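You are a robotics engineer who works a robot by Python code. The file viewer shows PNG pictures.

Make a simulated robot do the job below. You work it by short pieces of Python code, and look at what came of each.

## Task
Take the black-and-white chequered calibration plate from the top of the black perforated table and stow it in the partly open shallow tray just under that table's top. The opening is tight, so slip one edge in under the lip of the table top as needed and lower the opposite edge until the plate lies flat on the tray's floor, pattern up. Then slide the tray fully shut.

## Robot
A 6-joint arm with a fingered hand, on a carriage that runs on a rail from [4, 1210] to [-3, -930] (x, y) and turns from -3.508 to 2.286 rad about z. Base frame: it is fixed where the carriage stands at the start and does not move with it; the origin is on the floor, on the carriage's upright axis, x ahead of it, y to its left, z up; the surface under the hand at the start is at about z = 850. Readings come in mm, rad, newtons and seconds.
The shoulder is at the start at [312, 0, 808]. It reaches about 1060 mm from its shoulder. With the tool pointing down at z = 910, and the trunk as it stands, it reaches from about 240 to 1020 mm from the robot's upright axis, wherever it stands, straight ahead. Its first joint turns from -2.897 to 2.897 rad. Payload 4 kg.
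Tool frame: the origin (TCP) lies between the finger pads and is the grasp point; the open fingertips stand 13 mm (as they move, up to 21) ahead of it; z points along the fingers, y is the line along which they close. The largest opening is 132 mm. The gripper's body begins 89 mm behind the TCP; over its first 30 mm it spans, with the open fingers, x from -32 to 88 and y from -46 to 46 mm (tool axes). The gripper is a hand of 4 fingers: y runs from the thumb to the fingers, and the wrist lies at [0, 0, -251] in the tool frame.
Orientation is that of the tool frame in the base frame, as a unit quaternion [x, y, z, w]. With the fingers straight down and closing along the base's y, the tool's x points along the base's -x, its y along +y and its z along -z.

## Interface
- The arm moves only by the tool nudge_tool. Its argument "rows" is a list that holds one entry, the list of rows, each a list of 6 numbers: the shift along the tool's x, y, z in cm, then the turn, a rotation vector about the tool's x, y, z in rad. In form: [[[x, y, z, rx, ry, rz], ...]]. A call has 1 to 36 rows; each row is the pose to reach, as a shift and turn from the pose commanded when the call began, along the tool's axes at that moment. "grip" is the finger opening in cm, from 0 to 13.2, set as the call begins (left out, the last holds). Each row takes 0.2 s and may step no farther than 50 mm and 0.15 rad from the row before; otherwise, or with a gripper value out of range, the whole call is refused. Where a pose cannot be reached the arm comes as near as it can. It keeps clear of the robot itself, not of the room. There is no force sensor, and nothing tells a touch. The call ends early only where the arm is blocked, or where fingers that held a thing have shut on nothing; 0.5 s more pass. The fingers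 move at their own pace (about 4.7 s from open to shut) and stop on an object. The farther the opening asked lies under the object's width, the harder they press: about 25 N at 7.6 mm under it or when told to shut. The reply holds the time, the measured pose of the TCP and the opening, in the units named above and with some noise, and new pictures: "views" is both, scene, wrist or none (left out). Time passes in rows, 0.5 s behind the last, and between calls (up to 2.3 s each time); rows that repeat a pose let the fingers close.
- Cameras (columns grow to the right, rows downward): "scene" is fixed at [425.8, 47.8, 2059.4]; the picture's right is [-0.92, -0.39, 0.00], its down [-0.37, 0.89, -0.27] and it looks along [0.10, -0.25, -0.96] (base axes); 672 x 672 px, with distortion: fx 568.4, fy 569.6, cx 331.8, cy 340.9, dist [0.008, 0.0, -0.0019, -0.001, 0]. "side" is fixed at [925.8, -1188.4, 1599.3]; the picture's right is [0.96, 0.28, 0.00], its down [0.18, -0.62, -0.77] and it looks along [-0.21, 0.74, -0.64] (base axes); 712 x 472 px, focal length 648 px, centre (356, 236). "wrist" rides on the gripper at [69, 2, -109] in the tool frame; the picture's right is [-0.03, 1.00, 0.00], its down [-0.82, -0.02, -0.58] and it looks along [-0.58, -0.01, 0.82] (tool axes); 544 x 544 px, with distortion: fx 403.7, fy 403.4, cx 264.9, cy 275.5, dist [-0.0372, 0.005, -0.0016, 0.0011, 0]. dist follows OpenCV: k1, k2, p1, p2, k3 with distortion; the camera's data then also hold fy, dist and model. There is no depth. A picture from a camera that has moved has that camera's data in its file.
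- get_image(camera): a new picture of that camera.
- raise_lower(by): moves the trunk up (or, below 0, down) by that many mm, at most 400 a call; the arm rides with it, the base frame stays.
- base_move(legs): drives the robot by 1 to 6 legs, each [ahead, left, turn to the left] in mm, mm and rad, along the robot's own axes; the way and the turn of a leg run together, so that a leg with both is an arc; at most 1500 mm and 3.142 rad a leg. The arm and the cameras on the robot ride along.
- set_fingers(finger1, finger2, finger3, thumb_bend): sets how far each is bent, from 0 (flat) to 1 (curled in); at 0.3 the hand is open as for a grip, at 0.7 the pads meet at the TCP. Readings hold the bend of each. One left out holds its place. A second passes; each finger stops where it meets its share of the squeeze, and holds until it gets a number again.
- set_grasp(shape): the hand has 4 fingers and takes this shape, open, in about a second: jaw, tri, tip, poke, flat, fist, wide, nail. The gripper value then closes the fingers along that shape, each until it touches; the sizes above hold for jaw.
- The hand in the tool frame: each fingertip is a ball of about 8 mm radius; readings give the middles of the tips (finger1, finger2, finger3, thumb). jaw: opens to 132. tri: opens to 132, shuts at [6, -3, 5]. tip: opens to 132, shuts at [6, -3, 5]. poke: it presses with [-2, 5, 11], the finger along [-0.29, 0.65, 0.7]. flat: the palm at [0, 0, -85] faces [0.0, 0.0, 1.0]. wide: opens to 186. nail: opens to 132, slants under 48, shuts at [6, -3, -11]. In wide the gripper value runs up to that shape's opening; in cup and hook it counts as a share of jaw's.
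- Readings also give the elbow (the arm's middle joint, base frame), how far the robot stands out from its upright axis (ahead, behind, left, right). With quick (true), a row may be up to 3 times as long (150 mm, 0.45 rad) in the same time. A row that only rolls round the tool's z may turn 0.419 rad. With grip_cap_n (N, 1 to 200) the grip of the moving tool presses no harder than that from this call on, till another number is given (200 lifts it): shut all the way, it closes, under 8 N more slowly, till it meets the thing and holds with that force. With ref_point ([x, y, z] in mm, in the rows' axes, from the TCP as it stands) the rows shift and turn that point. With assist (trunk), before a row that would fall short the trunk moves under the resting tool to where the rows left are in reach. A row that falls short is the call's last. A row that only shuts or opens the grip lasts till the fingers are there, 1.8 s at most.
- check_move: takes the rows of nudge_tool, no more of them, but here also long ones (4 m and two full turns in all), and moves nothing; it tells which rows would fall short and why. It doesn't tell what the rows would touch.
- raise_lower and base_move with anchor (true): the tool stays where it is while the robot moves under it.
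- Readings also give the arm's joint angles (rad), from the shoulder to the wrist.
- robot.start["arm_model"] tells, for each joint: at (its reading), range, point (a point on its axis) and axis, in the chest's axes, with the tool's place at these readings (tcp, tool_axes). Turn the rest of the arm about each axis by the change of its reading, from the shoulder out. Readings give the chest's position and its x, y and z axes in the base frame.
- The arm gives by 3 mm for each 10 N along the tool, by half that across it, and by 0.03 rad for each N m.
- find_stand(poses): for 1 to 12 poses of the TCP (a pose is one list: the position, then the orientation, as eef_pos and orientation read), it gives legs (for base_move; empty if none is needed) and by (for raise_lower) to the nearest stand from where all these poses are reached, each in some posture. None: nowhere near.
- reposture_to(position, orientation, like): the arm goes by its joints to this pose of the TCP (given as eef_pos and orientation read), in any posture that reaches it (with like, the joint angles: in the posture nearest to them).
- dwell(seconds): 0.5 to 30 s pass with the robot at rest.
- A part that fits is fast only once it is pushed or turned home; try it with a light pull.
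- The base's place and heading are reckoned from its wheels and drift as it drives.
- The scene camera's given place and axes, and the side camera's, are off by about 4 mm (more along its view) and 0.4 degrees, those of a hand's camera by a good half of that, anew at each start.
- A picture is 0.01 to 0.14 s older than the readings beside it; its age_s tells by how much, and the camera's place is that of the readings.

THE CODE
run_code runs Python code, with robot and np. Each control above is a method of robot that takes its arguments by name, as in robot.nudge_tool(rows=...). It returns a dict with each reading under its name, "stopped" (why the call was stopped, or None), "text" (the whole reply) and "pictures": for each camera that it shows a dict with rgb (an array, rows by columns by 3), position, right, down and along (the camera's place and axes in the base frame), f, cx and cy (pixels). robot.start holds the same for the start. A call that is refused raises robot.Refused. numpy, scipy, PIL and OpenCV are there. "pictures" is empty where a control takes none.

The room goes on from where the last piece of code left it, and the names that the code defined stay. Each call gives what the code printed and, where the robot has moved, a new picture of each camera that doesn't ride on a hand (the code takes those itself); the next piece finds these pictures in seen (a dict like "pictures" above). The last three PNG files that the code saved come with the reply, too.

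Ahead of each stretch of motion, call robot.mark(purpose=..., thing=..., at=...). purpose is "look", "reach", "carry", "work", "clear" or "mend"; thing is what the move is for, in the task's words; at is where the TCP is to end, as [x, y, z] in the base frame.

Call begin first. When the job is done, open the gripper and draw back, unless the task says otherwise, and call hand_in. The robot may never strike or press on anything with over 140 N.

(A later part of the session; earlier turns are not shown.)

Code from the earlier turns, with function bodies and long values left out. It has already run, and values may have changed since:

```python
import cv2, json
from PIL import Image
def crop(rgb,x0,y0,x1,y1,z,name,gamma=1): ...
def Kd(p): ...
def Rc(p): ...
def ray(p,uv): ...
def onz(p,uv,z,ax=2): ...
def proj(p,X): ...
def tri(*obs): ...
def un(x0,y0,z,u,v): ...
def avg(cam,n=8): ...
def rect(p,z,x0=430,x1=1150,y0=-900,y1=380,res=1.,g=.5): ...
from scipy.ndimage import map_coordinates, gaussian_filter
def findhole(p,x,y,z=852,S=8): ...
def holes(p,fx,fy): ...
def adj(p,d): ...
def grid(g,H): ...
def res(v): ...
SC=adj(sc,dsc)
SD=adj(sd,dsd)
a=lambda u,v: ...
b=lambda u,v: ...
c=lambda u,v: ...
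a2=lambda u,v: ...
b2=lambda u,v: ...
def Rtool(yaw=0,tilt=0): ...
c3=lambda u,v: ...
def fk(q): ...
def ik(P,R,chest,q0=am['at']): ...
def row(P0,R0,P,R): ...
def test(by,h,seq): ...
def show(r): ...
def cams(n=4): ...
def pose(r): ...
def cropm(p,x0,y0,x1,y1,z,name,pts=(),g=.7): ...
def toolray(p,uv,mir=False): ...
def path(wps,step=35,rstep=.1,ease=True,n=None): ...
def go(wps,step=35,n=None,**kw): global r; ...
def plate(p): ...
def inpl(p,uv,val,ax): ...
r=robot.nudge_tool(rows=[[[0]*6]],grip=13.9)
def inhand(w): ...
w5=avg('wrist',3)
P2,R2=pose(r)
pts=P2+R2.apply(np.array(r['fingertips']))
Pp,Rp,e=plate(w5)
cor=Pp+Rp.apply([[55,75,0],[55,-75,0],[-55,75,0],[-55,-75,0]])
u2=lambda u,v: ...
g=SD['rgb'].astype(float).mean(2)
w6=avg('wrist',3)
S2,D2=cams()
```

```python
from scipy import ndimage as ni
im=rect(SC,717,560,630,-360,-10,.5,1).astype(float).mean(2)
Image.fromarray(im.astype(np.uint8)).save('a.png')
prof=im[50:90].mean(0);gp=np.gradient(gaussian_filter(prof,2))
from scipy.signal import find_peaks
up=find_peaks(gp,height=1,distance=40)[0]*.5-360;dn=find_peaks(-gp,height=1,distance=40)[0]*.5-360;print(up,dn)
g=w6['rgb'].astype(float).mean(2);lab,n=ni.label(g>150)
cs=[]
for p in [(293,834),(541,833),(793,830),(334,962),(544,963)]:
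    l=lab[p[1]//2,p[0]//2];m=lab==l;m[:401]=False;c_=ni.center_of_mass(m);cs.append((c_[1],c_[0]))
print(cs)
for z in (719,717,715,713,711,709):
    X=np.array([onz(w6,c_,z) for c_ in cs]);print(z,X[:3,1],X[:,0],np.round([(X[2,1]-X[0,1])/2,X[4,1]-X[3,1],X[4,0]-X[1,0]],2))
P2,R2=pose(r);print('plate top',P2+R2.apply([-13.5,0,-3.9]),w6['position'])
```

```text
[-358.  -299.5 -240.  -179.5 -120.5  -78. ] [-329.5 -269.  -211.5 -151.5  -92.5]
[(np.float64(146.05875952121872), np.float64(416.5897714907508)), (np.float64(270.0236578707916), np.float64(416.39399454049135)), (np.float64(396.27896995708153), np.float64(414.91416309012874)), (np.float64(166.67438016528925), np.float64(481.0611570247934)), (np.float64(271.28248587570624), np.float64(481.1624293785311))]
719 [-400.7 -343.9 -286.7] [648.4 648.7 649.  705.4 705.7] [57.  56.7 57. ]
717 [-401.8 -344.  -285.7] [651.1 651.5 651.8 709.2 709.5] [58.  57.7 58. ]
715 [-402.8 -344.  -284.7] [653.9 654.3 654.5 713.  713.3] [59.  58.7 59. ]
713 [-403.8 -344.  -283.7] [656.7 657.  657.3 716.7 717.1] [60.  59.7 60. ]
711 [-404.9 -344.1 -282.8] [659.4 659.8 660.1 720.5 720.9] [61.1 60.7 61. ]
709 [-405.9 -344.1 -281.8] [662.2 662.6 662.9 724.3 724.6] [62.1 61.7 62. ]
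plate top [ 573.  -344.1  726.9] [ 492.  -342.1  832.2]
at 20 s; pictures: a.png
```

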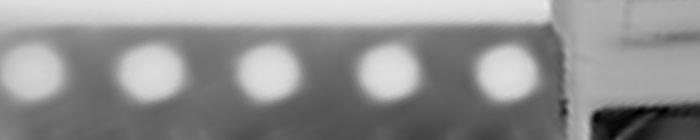

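```python
robot.mark(purpose='carry',thing='chequered calibration plate',at=[561,-345,722.5])
go([([561,-345,722.5],Rtool(0,.003))],n=1)
w7=avg('wrist',3);print(w7['position'])
robot.mark(purpose='clear',thing='chequered calibration plate',at=[545,-335,800])
r=robot.nudge_tool(rows=[[[0]*6]],grip=16.4);show(r)
w8=avg('wrist',3);Image.fromarray(np.hstack([w7['rgb'],w8['rgb']])).save('a.png')
go([([560,-345,745],Rtool(),20),([545,-335,800],Rtool(),30)])
w9=avg('wrist',3);inhand(w9);Image.fromarray(w9['rgb']).save('b.png')
```

```text
1 rows
{'stopped': None, 't': 19.9, 'eef_pos': [559.5, -344.0, 722.8], 'orientation': [0.0, 1.0, -0.001, -0.003], 'gripper_width': 146.1, 'fingertips': [[18.3, 80.5, 1.2], [-17.6, 80.0, 0.6], [-17.7, -80.4, 1.7], [18.4, -80.0, 0.3]], 'bend': [0.25, 0.25, 0.24, 0.16], 'joint angles': [-0.298, 0.019, 0.0, 2.405, 0.003, 0.724, -0.963], 'robot x, y, heading': [-4.2, -625.4, 0.309], 'chest position': [294.1, -531.0, 807.9]}
[ 492.  -342.2  831.8]
{'stopped': None, 't': 21.4, 'eef_pos': [560.9, -344.4, 722.2], 'orientation': [0.0, 1.0, -0.002, -0.003], 'gripper_width': 164.5, 'fingertips': [[18.0, 89.9, -4.3], [-18.8, 90.4, -5.6], [-18.6, -89.9, -5.1], [18.0, -90.3, -5.2]], 'bend': [0.15, 0.15, 0.15, 0.06], 'joint angles': [-0.298, 0.021, 0.0, 2.407, 0.002, 0.721, -0.96], 'robot x, y, heading': [-4.2, -625.4, 0.309], 'chest position': [294.1, -531.0, 807.8]}
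4 rows
{'stopped': None, 't': 22.6, 'eef_pos': [543.1, -336.0, 798.4], 'orientation': [0.0, 1.0, -0.002, -0.001], 'gripper_width': 163.9, 'fingertips': [[18.0, 89.9, -4.3], [-18.8, 90.4, -5.6], [-18.6, -89.9, -5.1], [18.0, -90.3, -5.2]], 'bend': [0.15, 0.15, 0.15, 0.06], 'joint angles': [-0.354, -0.126, 0.0, 2.311, -0.002, 0.96, -0.904], 'robot x, y, heading': [-4.2, -625.4, 0.309], 'chest position': [294.1, -531.0, 807.8]}
no pattern
at 23 s; pictures: scene, side, a.png, b.png
```

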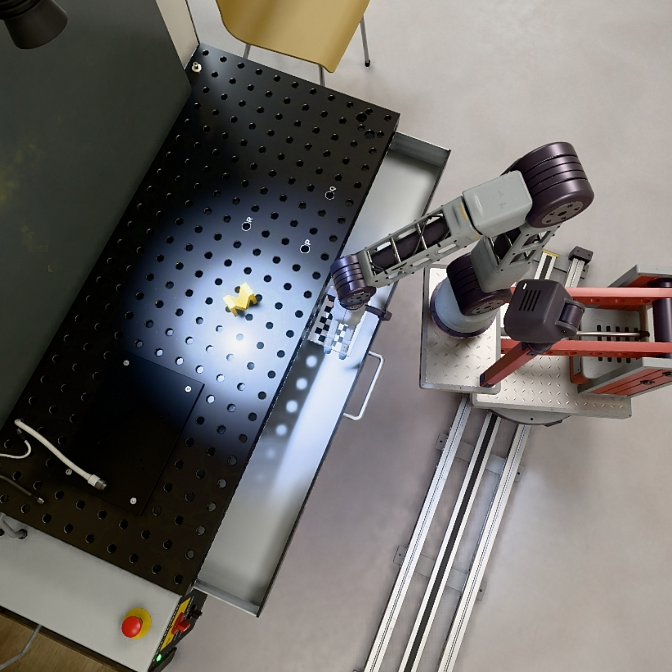

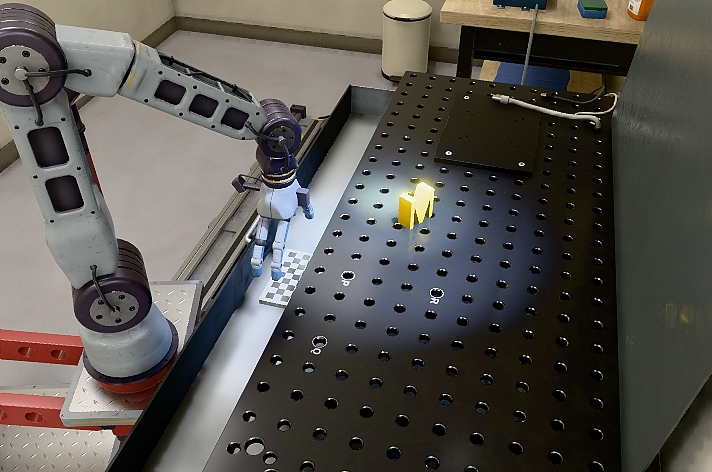

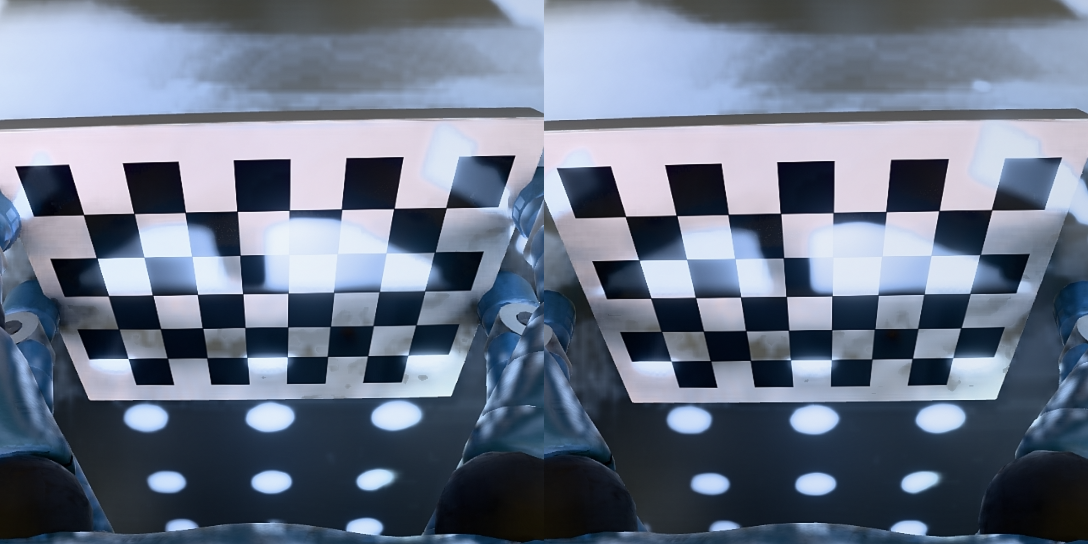

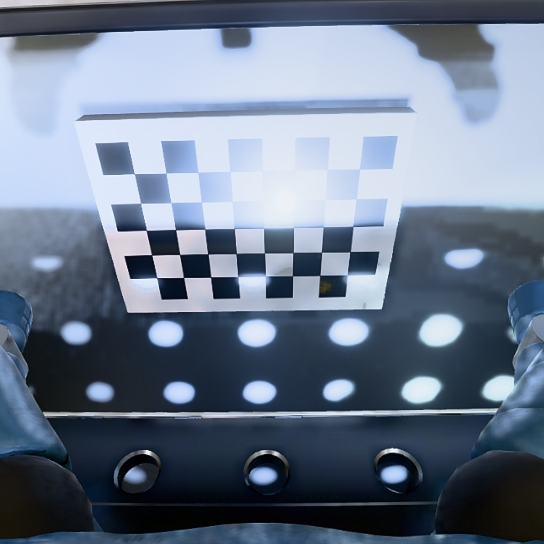

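```python
robot.mark(purpose='reach',thing='shallow tray (handle)',at=[398,-214,745])
go([([534,-326,832],Rtool()),([480,-275,846],Rtool()),([420,-225,836],Rtool()),([398,-214,792],Rtool()),([398,-214,745],Rtool(),20)],step=28,grip=8.0)
wa=avg('wrist',3);Image.fromarray(cv2.resize(wa['rgb'],None,fx=2,fy=2,interpolation=cv2.INTER_CUBIC)).save('a.png')
S2,D2=cams()
cropm(S2,300,290,450,450,6,'b.png',g=1);cropm(D2,170,100,330,280,6,'c.png',g=1)
```

```text
14 rows
{'stopped': None, 't': 26.0, 'eef_pos': [398.4, -212.0, 743.9], 'orientation': [0.0, 1.0, -0.002, -0.002], 'gripper_width': 79.3, 'fingertips': [[18.2, 48.1, 4.4], [-18.3, 48.5, 5.3], [-17.6, -48.5, 4.9], [18.0, -48.5, 5.0]], 'bend': [0.46, 0.46, 0.46, 0.46], 'joint angles': [-0.941, 0.0, 0.0, 2.351, 0.003, 0.794, -0.321], 'robot x, y, heading': [-4.2, -625.4, 0.309], 'chest position': [294.1, -531.0, 807.8]}
at 26 s; pictures: scene, side, a.png, b.png, c.png
```

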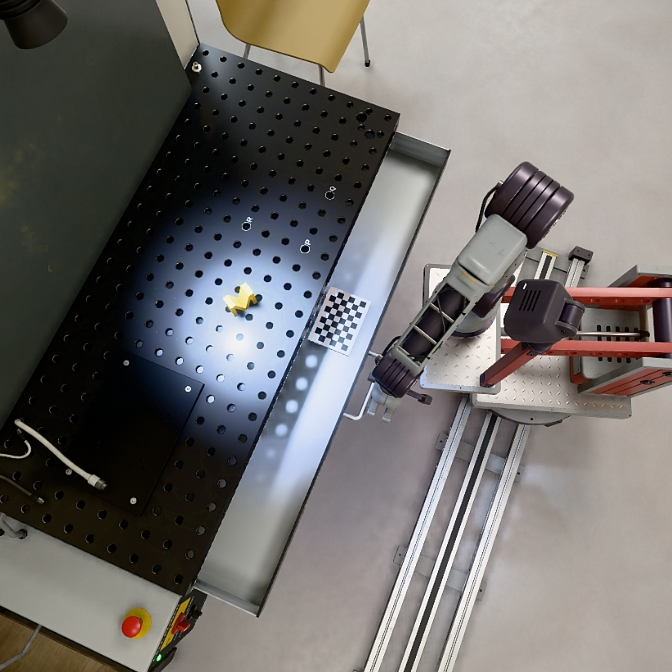

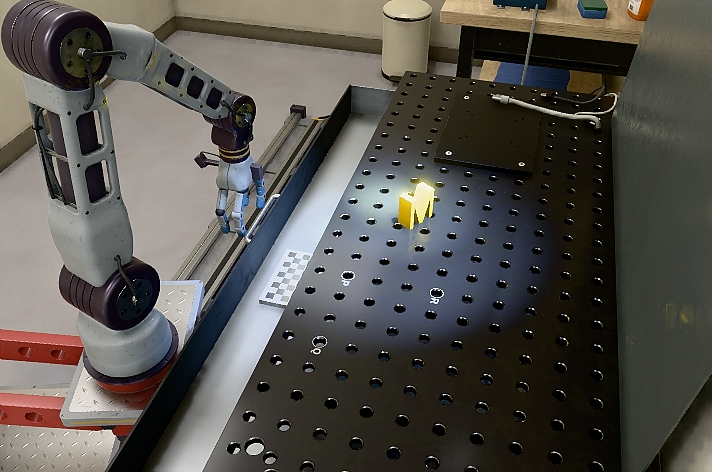

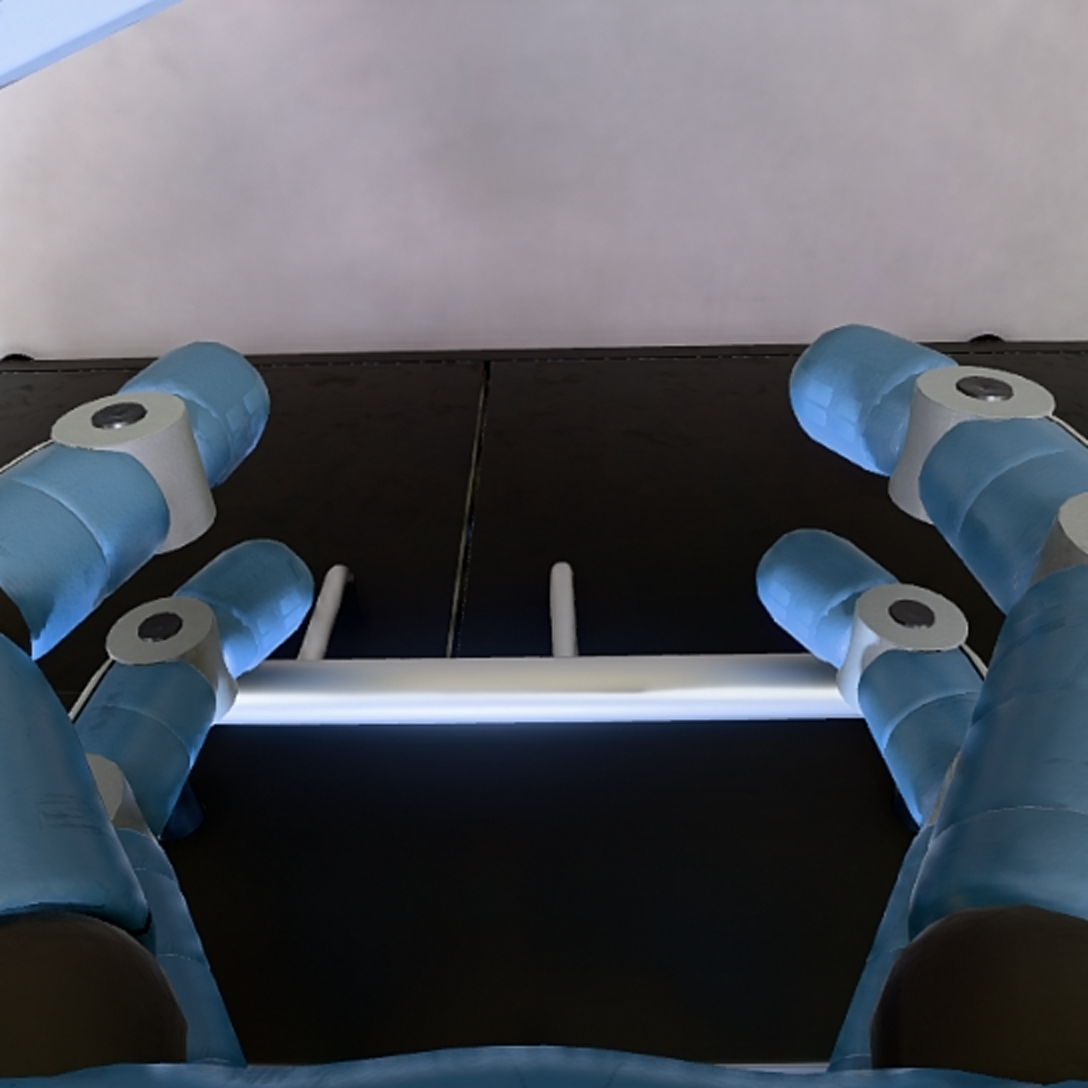

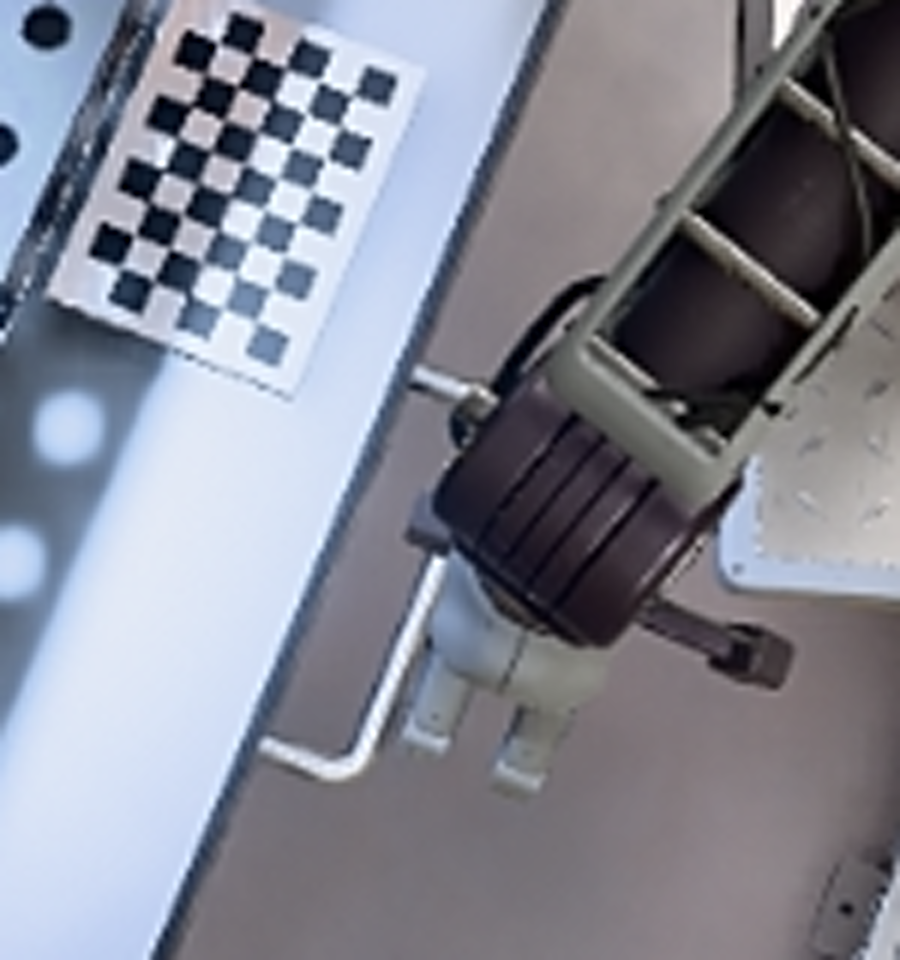

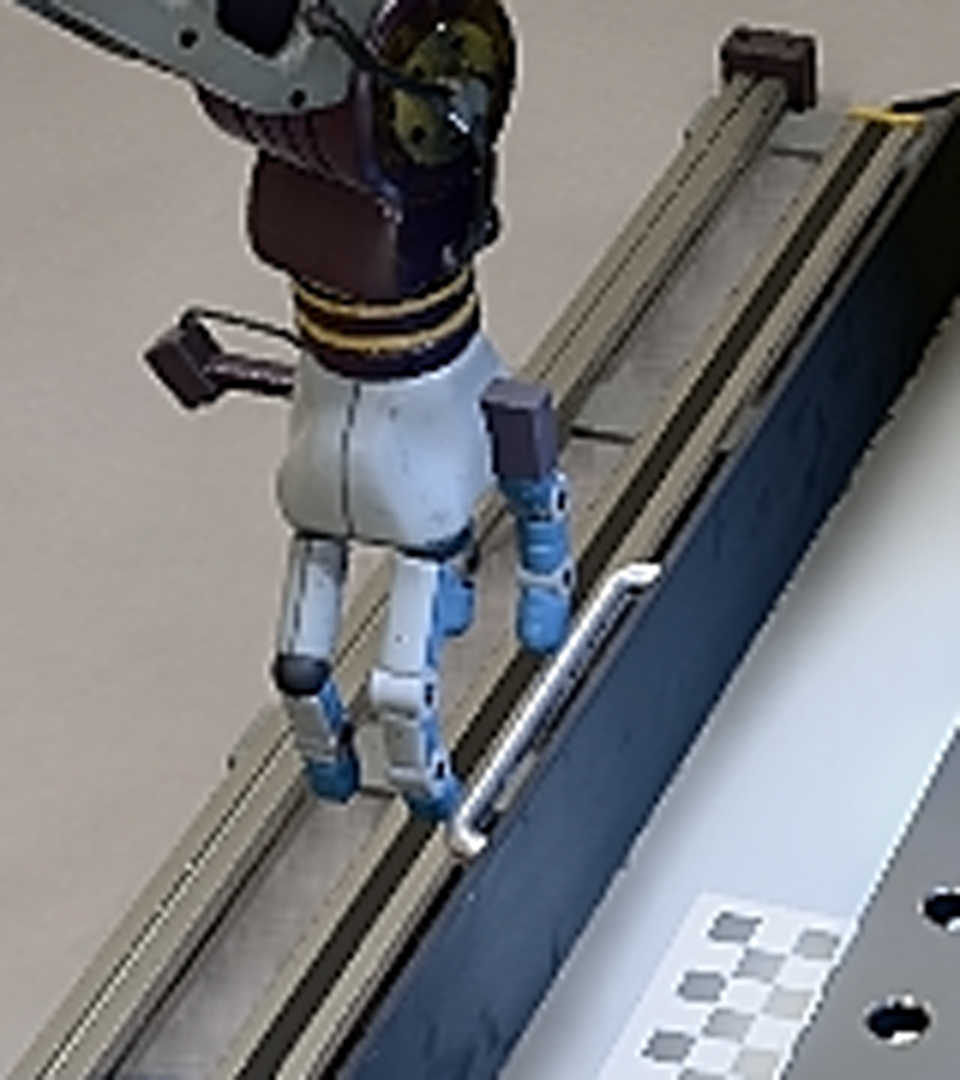

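```python
print('bar',onz(wa,u2(544,689),440.5,0),onz(wa,u2(544,689),750),'front top',onz(wa,u2(280,1064),477,0))
robot.mark(purpose='work',thing='shallow tray',at=[557,-214,743])
go([([412,-214,743],Rtool(),7),([520,-214,743],Rtool(),16),([549,-214,743],Rtool(),7)])
wb=avg('wrist',3);Image.fromarray(cv2.resize((255*(wb['rgb']/255.)**.6).astype(np.uint8),None,fx=2,fy=2,interpolation=cv2.INTER_CUBIC)).save('a.png')
S2,D2=cams()
Image.fromarray(np.vstack([rect(S2,794,560,680,-920,-320,.5),rect(S2,794,560,680,-220,380,.5),rect(SC,794,560,680,-920,-320,.5),rect(SC,794,560,680,-220,380,.5)])).save('b.png')
cropm(D2,220,130,380,310,6,'c.png',g=1)
```

```text
bar [ 440.5 -212.2  743. ] [ 433.5 -212.1  750. ] front top [ 477.  -257.8  794.5]
17 rows
{'stopped': None, 't': 29.7, 'eef_pos': [547.9, -214.5, 741.6], 'orientation': [-0.001, 1.0, -0.002, -0.002], 'gripper_width': 80.2, 'fingertips': [[18.2, 48.1, 4.4], [-18.3, 48.5, 5.3], [-17.6, -48.5, 4.9], [18.0, -48.5, 5.0]], 'bend': [0.46, 0.46, 0.46, 0.46], 'joint angles': [-0.585, 0.154, 0.0, 2.171, 0.002, 0.822, -0.677], 'robot x, y, heading': [-4.2, -625.4, 0.309], 'chest position': [294.1, -531.0, 807.8]}
at 30 s; pictures: scene, side, a.png, b.png, c.png
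```

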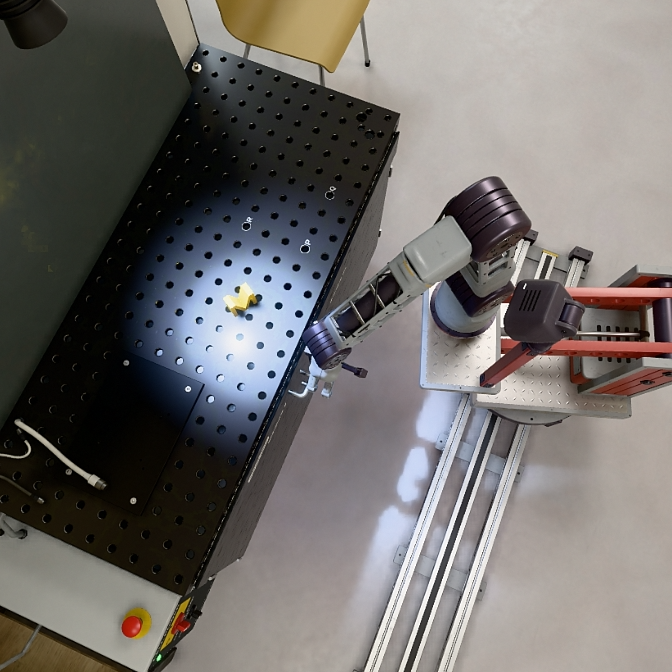

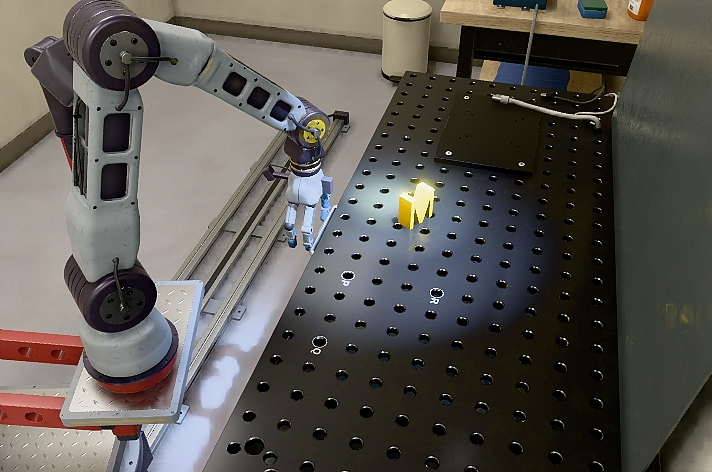

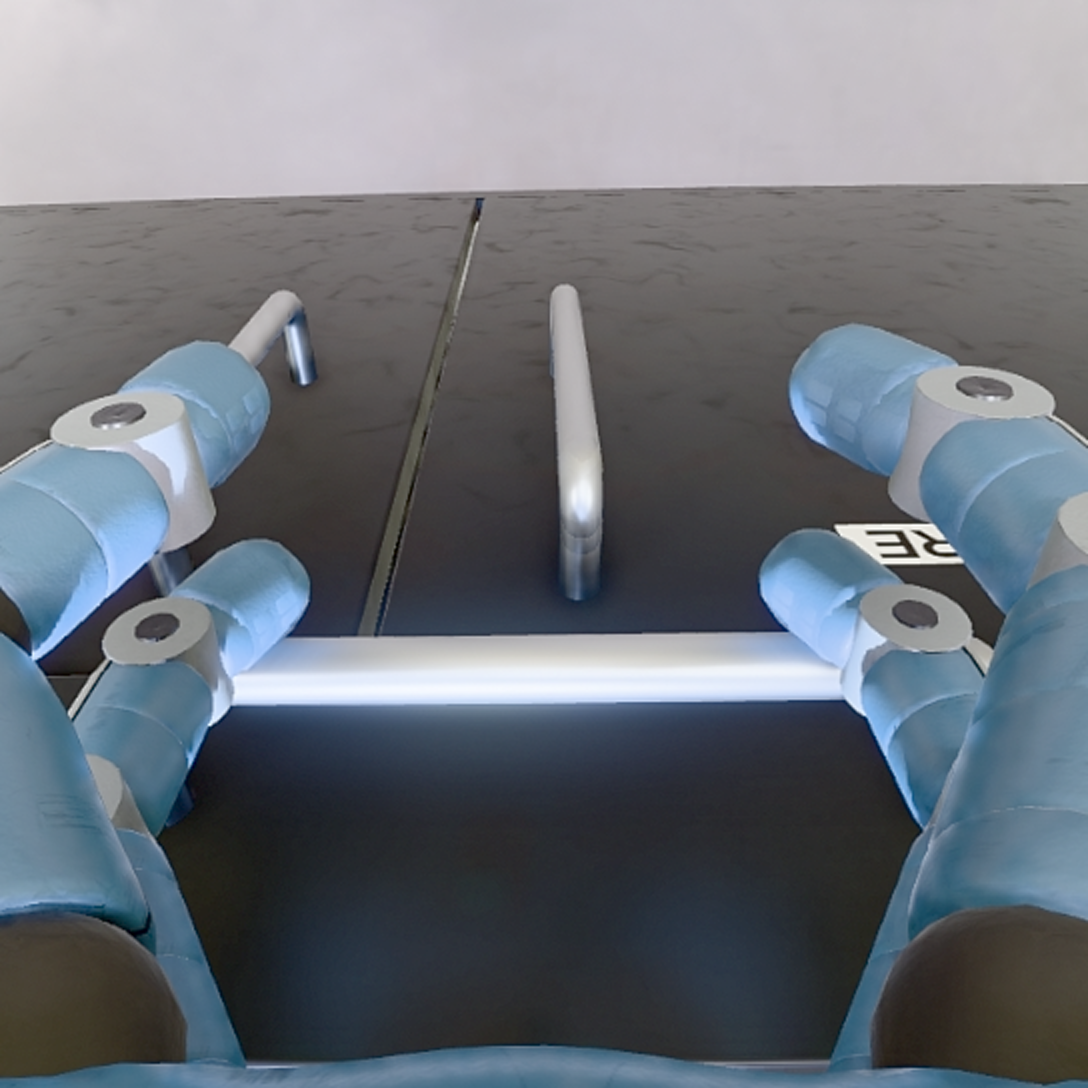

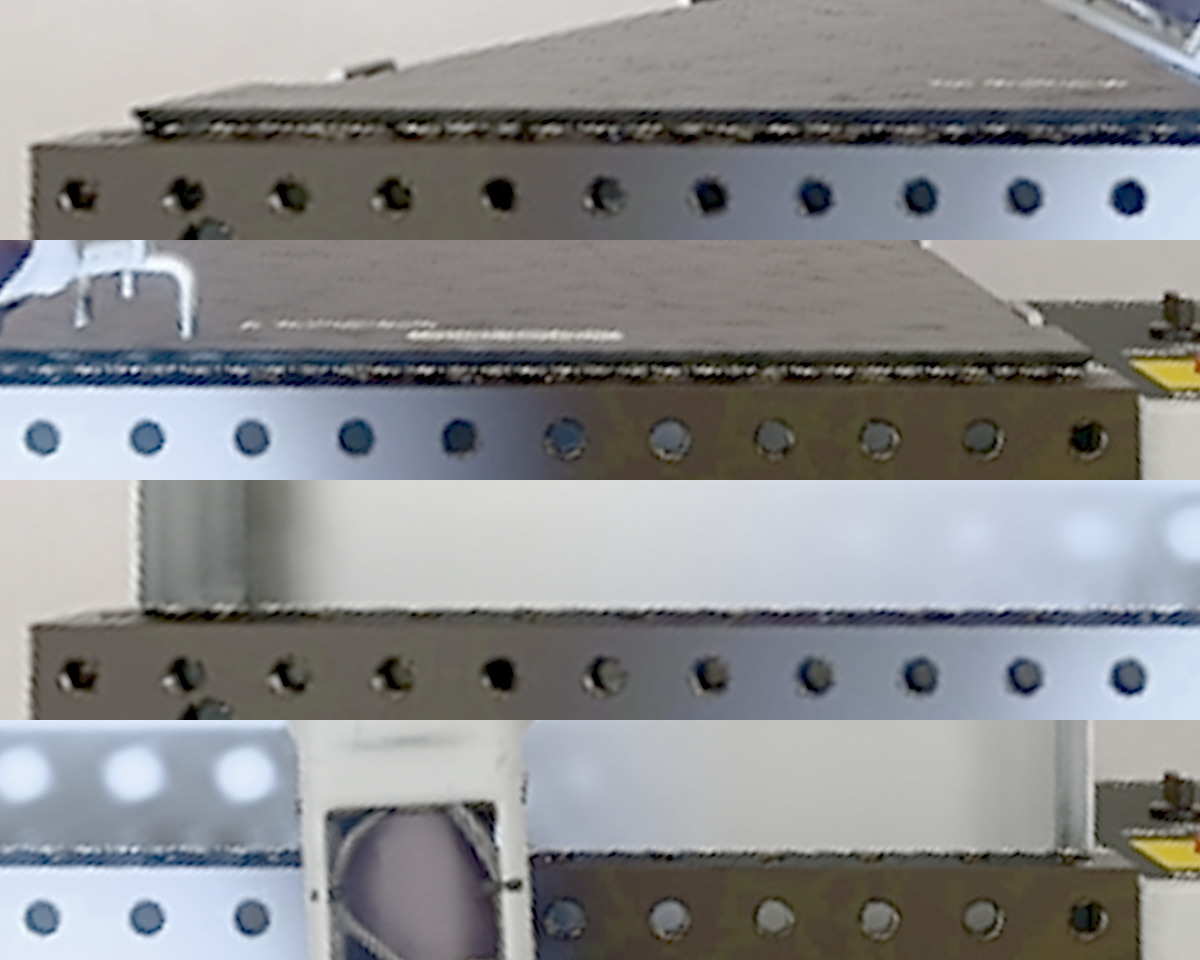

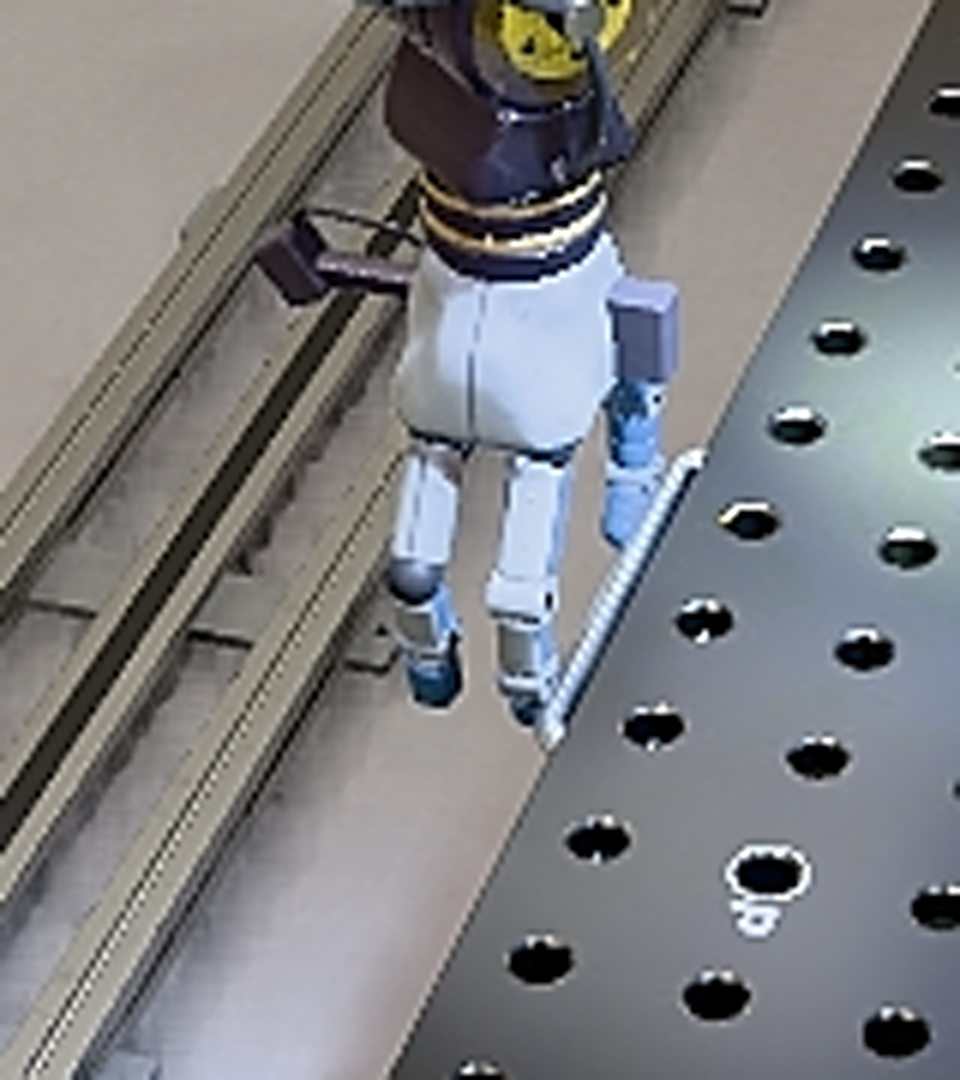

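```python
robot.mark(purpose='work',thing='shallow tray',at=[560,-214,743])
go([([560.5,-214,743],Rtool())],n=4)
wc=avg('wrist',3);print(wb['position'],wc['position']);Image.fromarray(cv2.resize((255*(wc['rgb']/255.)**.6).astype(np.uint8),None,fx=2,fy=2,interpolation=cv2.INTER_CUBIC)).save('a.png')
S3,D3=cams()
Image.fromarray(np.vstack([rect(S2,794,560,680,-920,-320,.5),rect(S2,794,560,680,-220,380,.5),rect(S3,794,560,680,-920,-320,.5),rect(S3,794,560,680,-220,380,.5)])).save('b.png')
```

```text
4 rows
{'stopped': None, 't': 30.7, 'eef_pos': [557.4, -215.6, 740.8], 'orientation': [-0.001, 1.0, -0.002, -0.003], 'gripper_width': 80.2, 'fingertips': [[18.2, 48.1, 4.4], [-18.3, 48.5, 5.3], [-17.6, -48.5, 4.9], [18.0, -48.5, 5.0]], 'bend': [0.46, 0.46, 0.46, 0.46], 'joint angles': [-0.562, 0.166, 0.0, 2.154, 0.002, 0.827, -0.7], 'robot x, y, heading': [-4.2, -625.4, 0.309], 'chest position': [293.9, -530.9, 807.9]}
[ 479.2 -212.7  851.5] [ 489.2 -213.6  850.8]
at 31 s; pictures: scene, side, a.png, b.png
```

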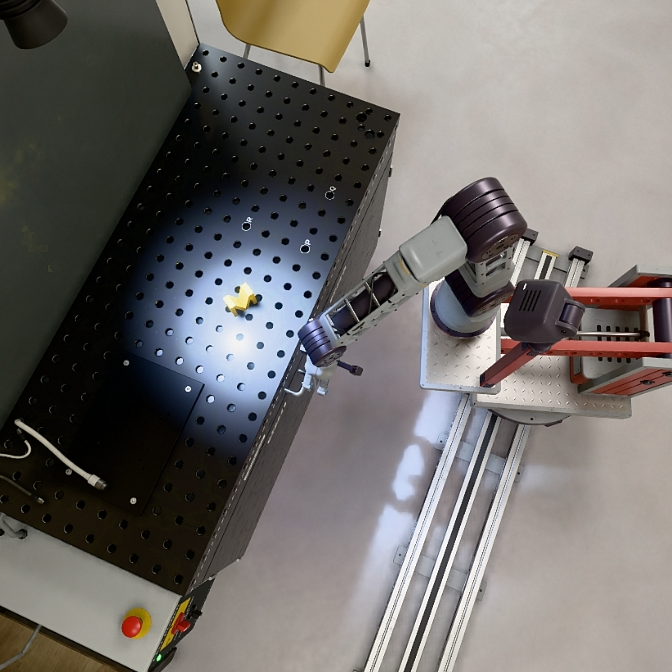

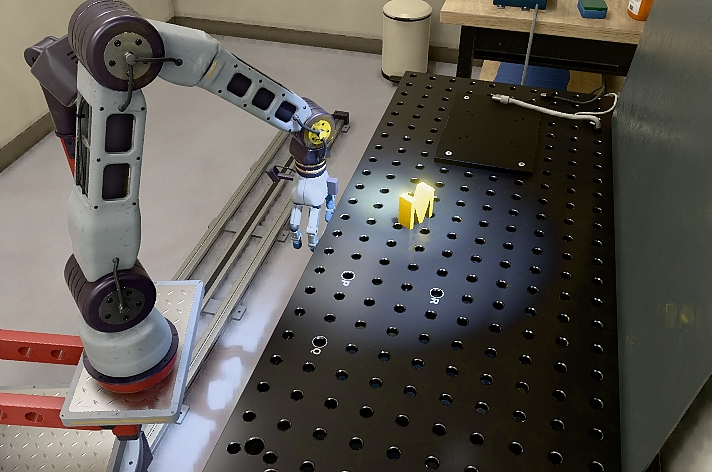

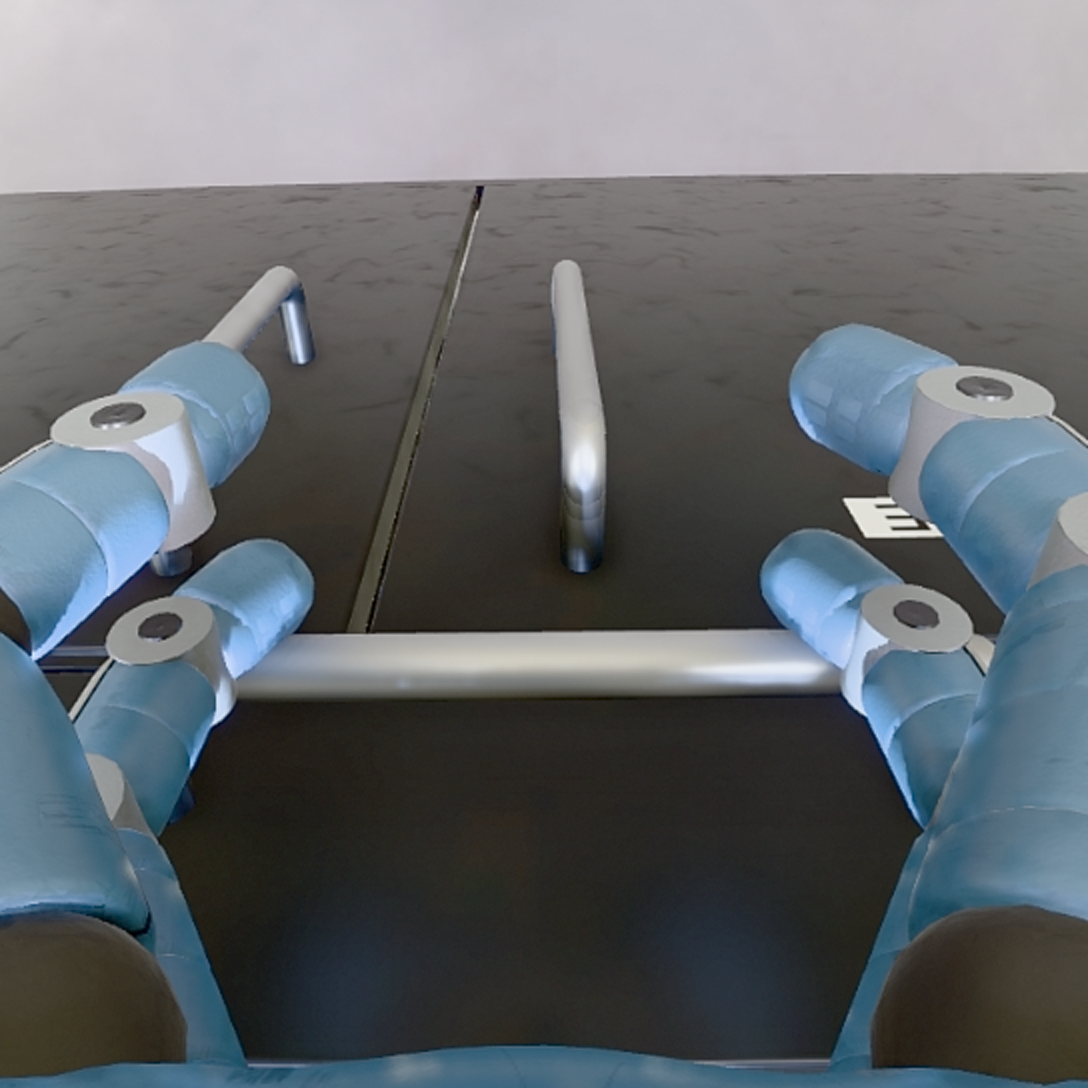

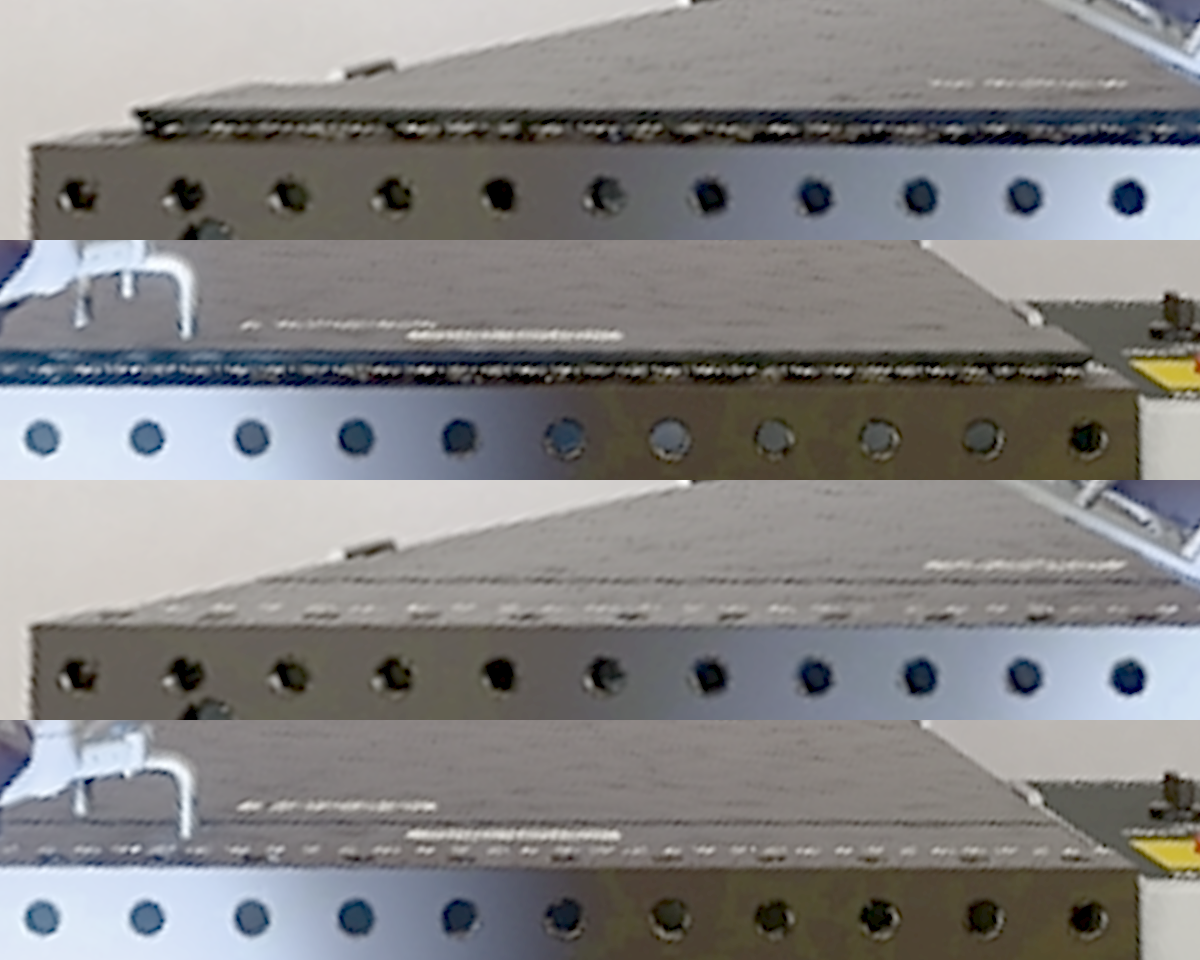

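```python
robot.mark(purpose='clear',thing='shallow tray',at=[470,-235,860])
go([([530,-214,750],Rtool(),18),([470,-235,860],Rtool(),28)],grip=13.2)
wd=avg('wrist',3);Image.fromarray(cv2.resize((255*(wd['rgb']/255.)**.7).astype(np.uint8),None,fx=2,fy=2,interpolation=cv2.INTER_CUBIC)).save('a.png')
S4,D4=cams()
Image.fromarray(np.vstack([rect(S3,794,560,680,-920,-320,.5),rect(S3,794,560,680,-220,380,.5),rect(S4,794,560,680,-920,-320,.5),rect(S4,794,560,680,-220,380,.5)])).save('b.png')
```

```text
8 rows
{'stopped': None, 't': 32.8, 'eef_pos': [469.7, -234.2, 857.3], 'orientation': [0.0, 1.0, -0.001, -0.002], 'gripper_width': 132.2, 'fingertips': [[18.1, 75.1, 6.2], [-18.2, 73.6, 5.1], [-17.8, -74.5, 4.8], [18.2, -74.2, 4.8]], 'bend': [0.29, 0.3, 0.3, 0.3], 'joint angles': [-0.724, -0.124, 0.0, 2.14, 0.002, 1.127, -0.534], 'robot x, y, heading': [-4.2, -625.4, 0.309], 'chest position': [294.1, -531.0, 807.8]}
at 33 s; pictures: scene, side, a.png, b.png
```

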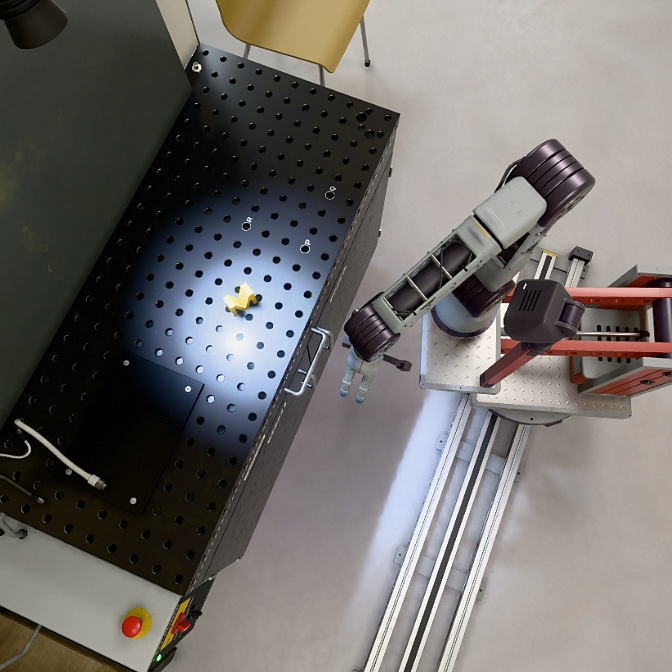

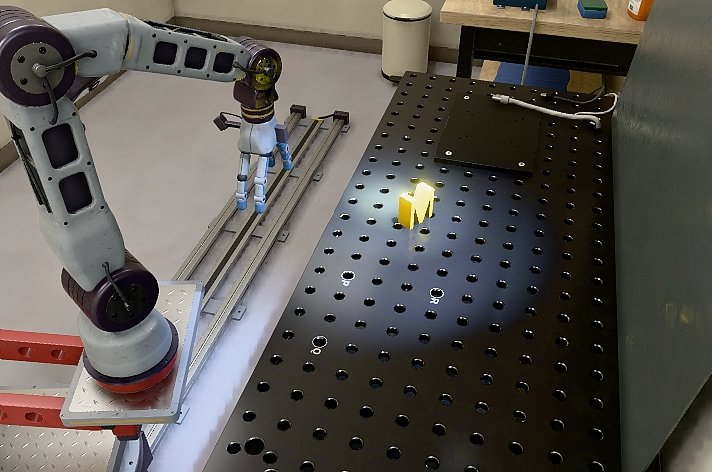

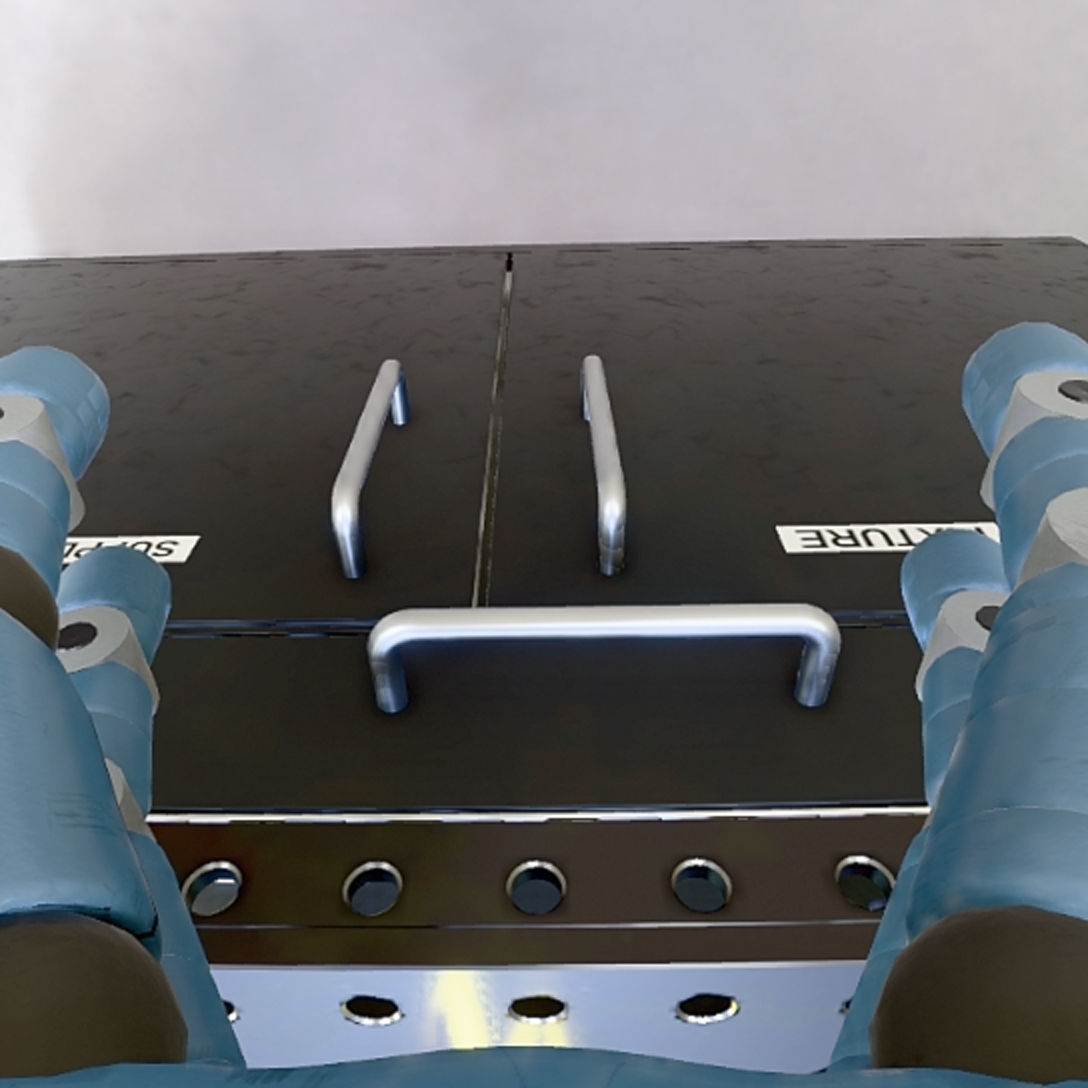

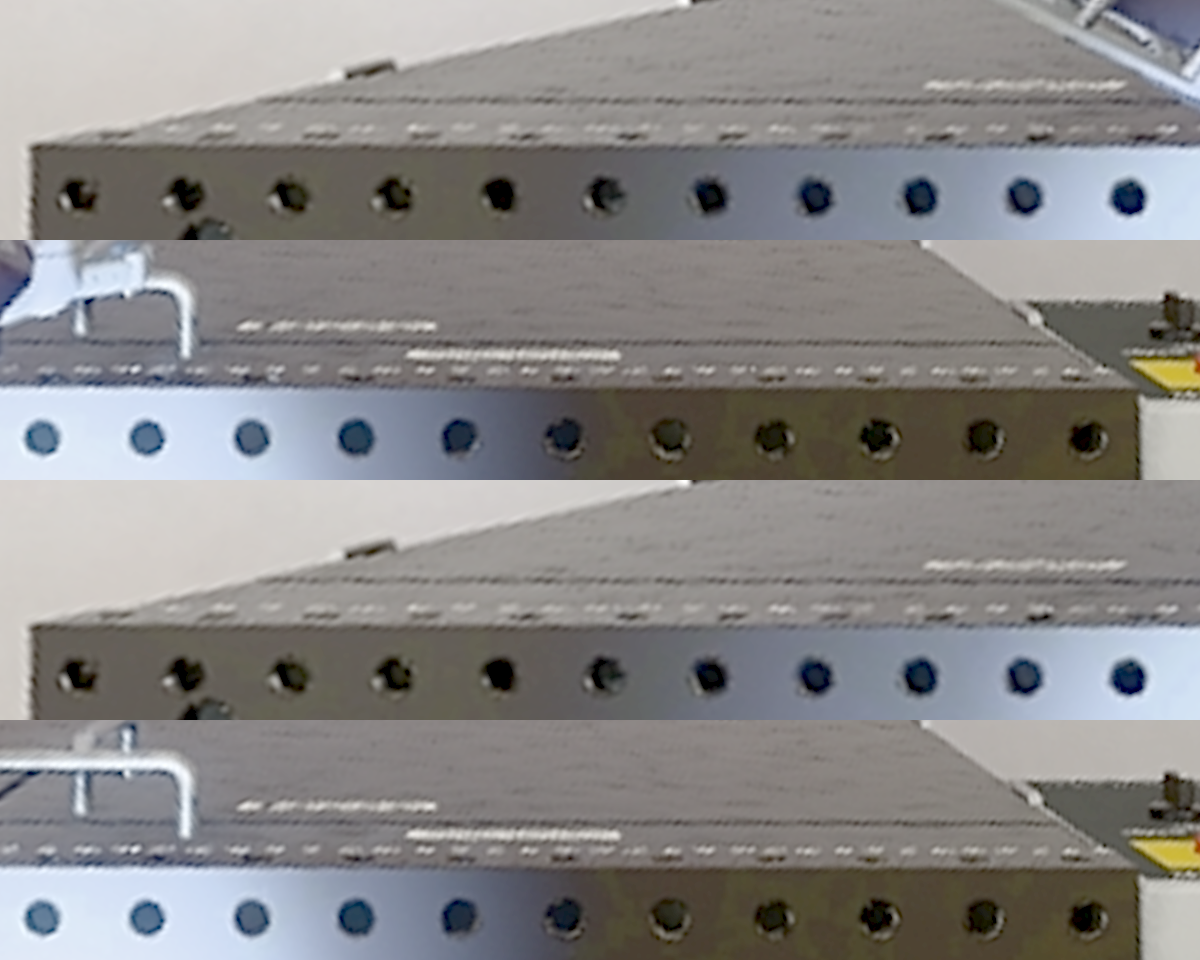

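Request:
hand_in()

```text
Handed in.
```

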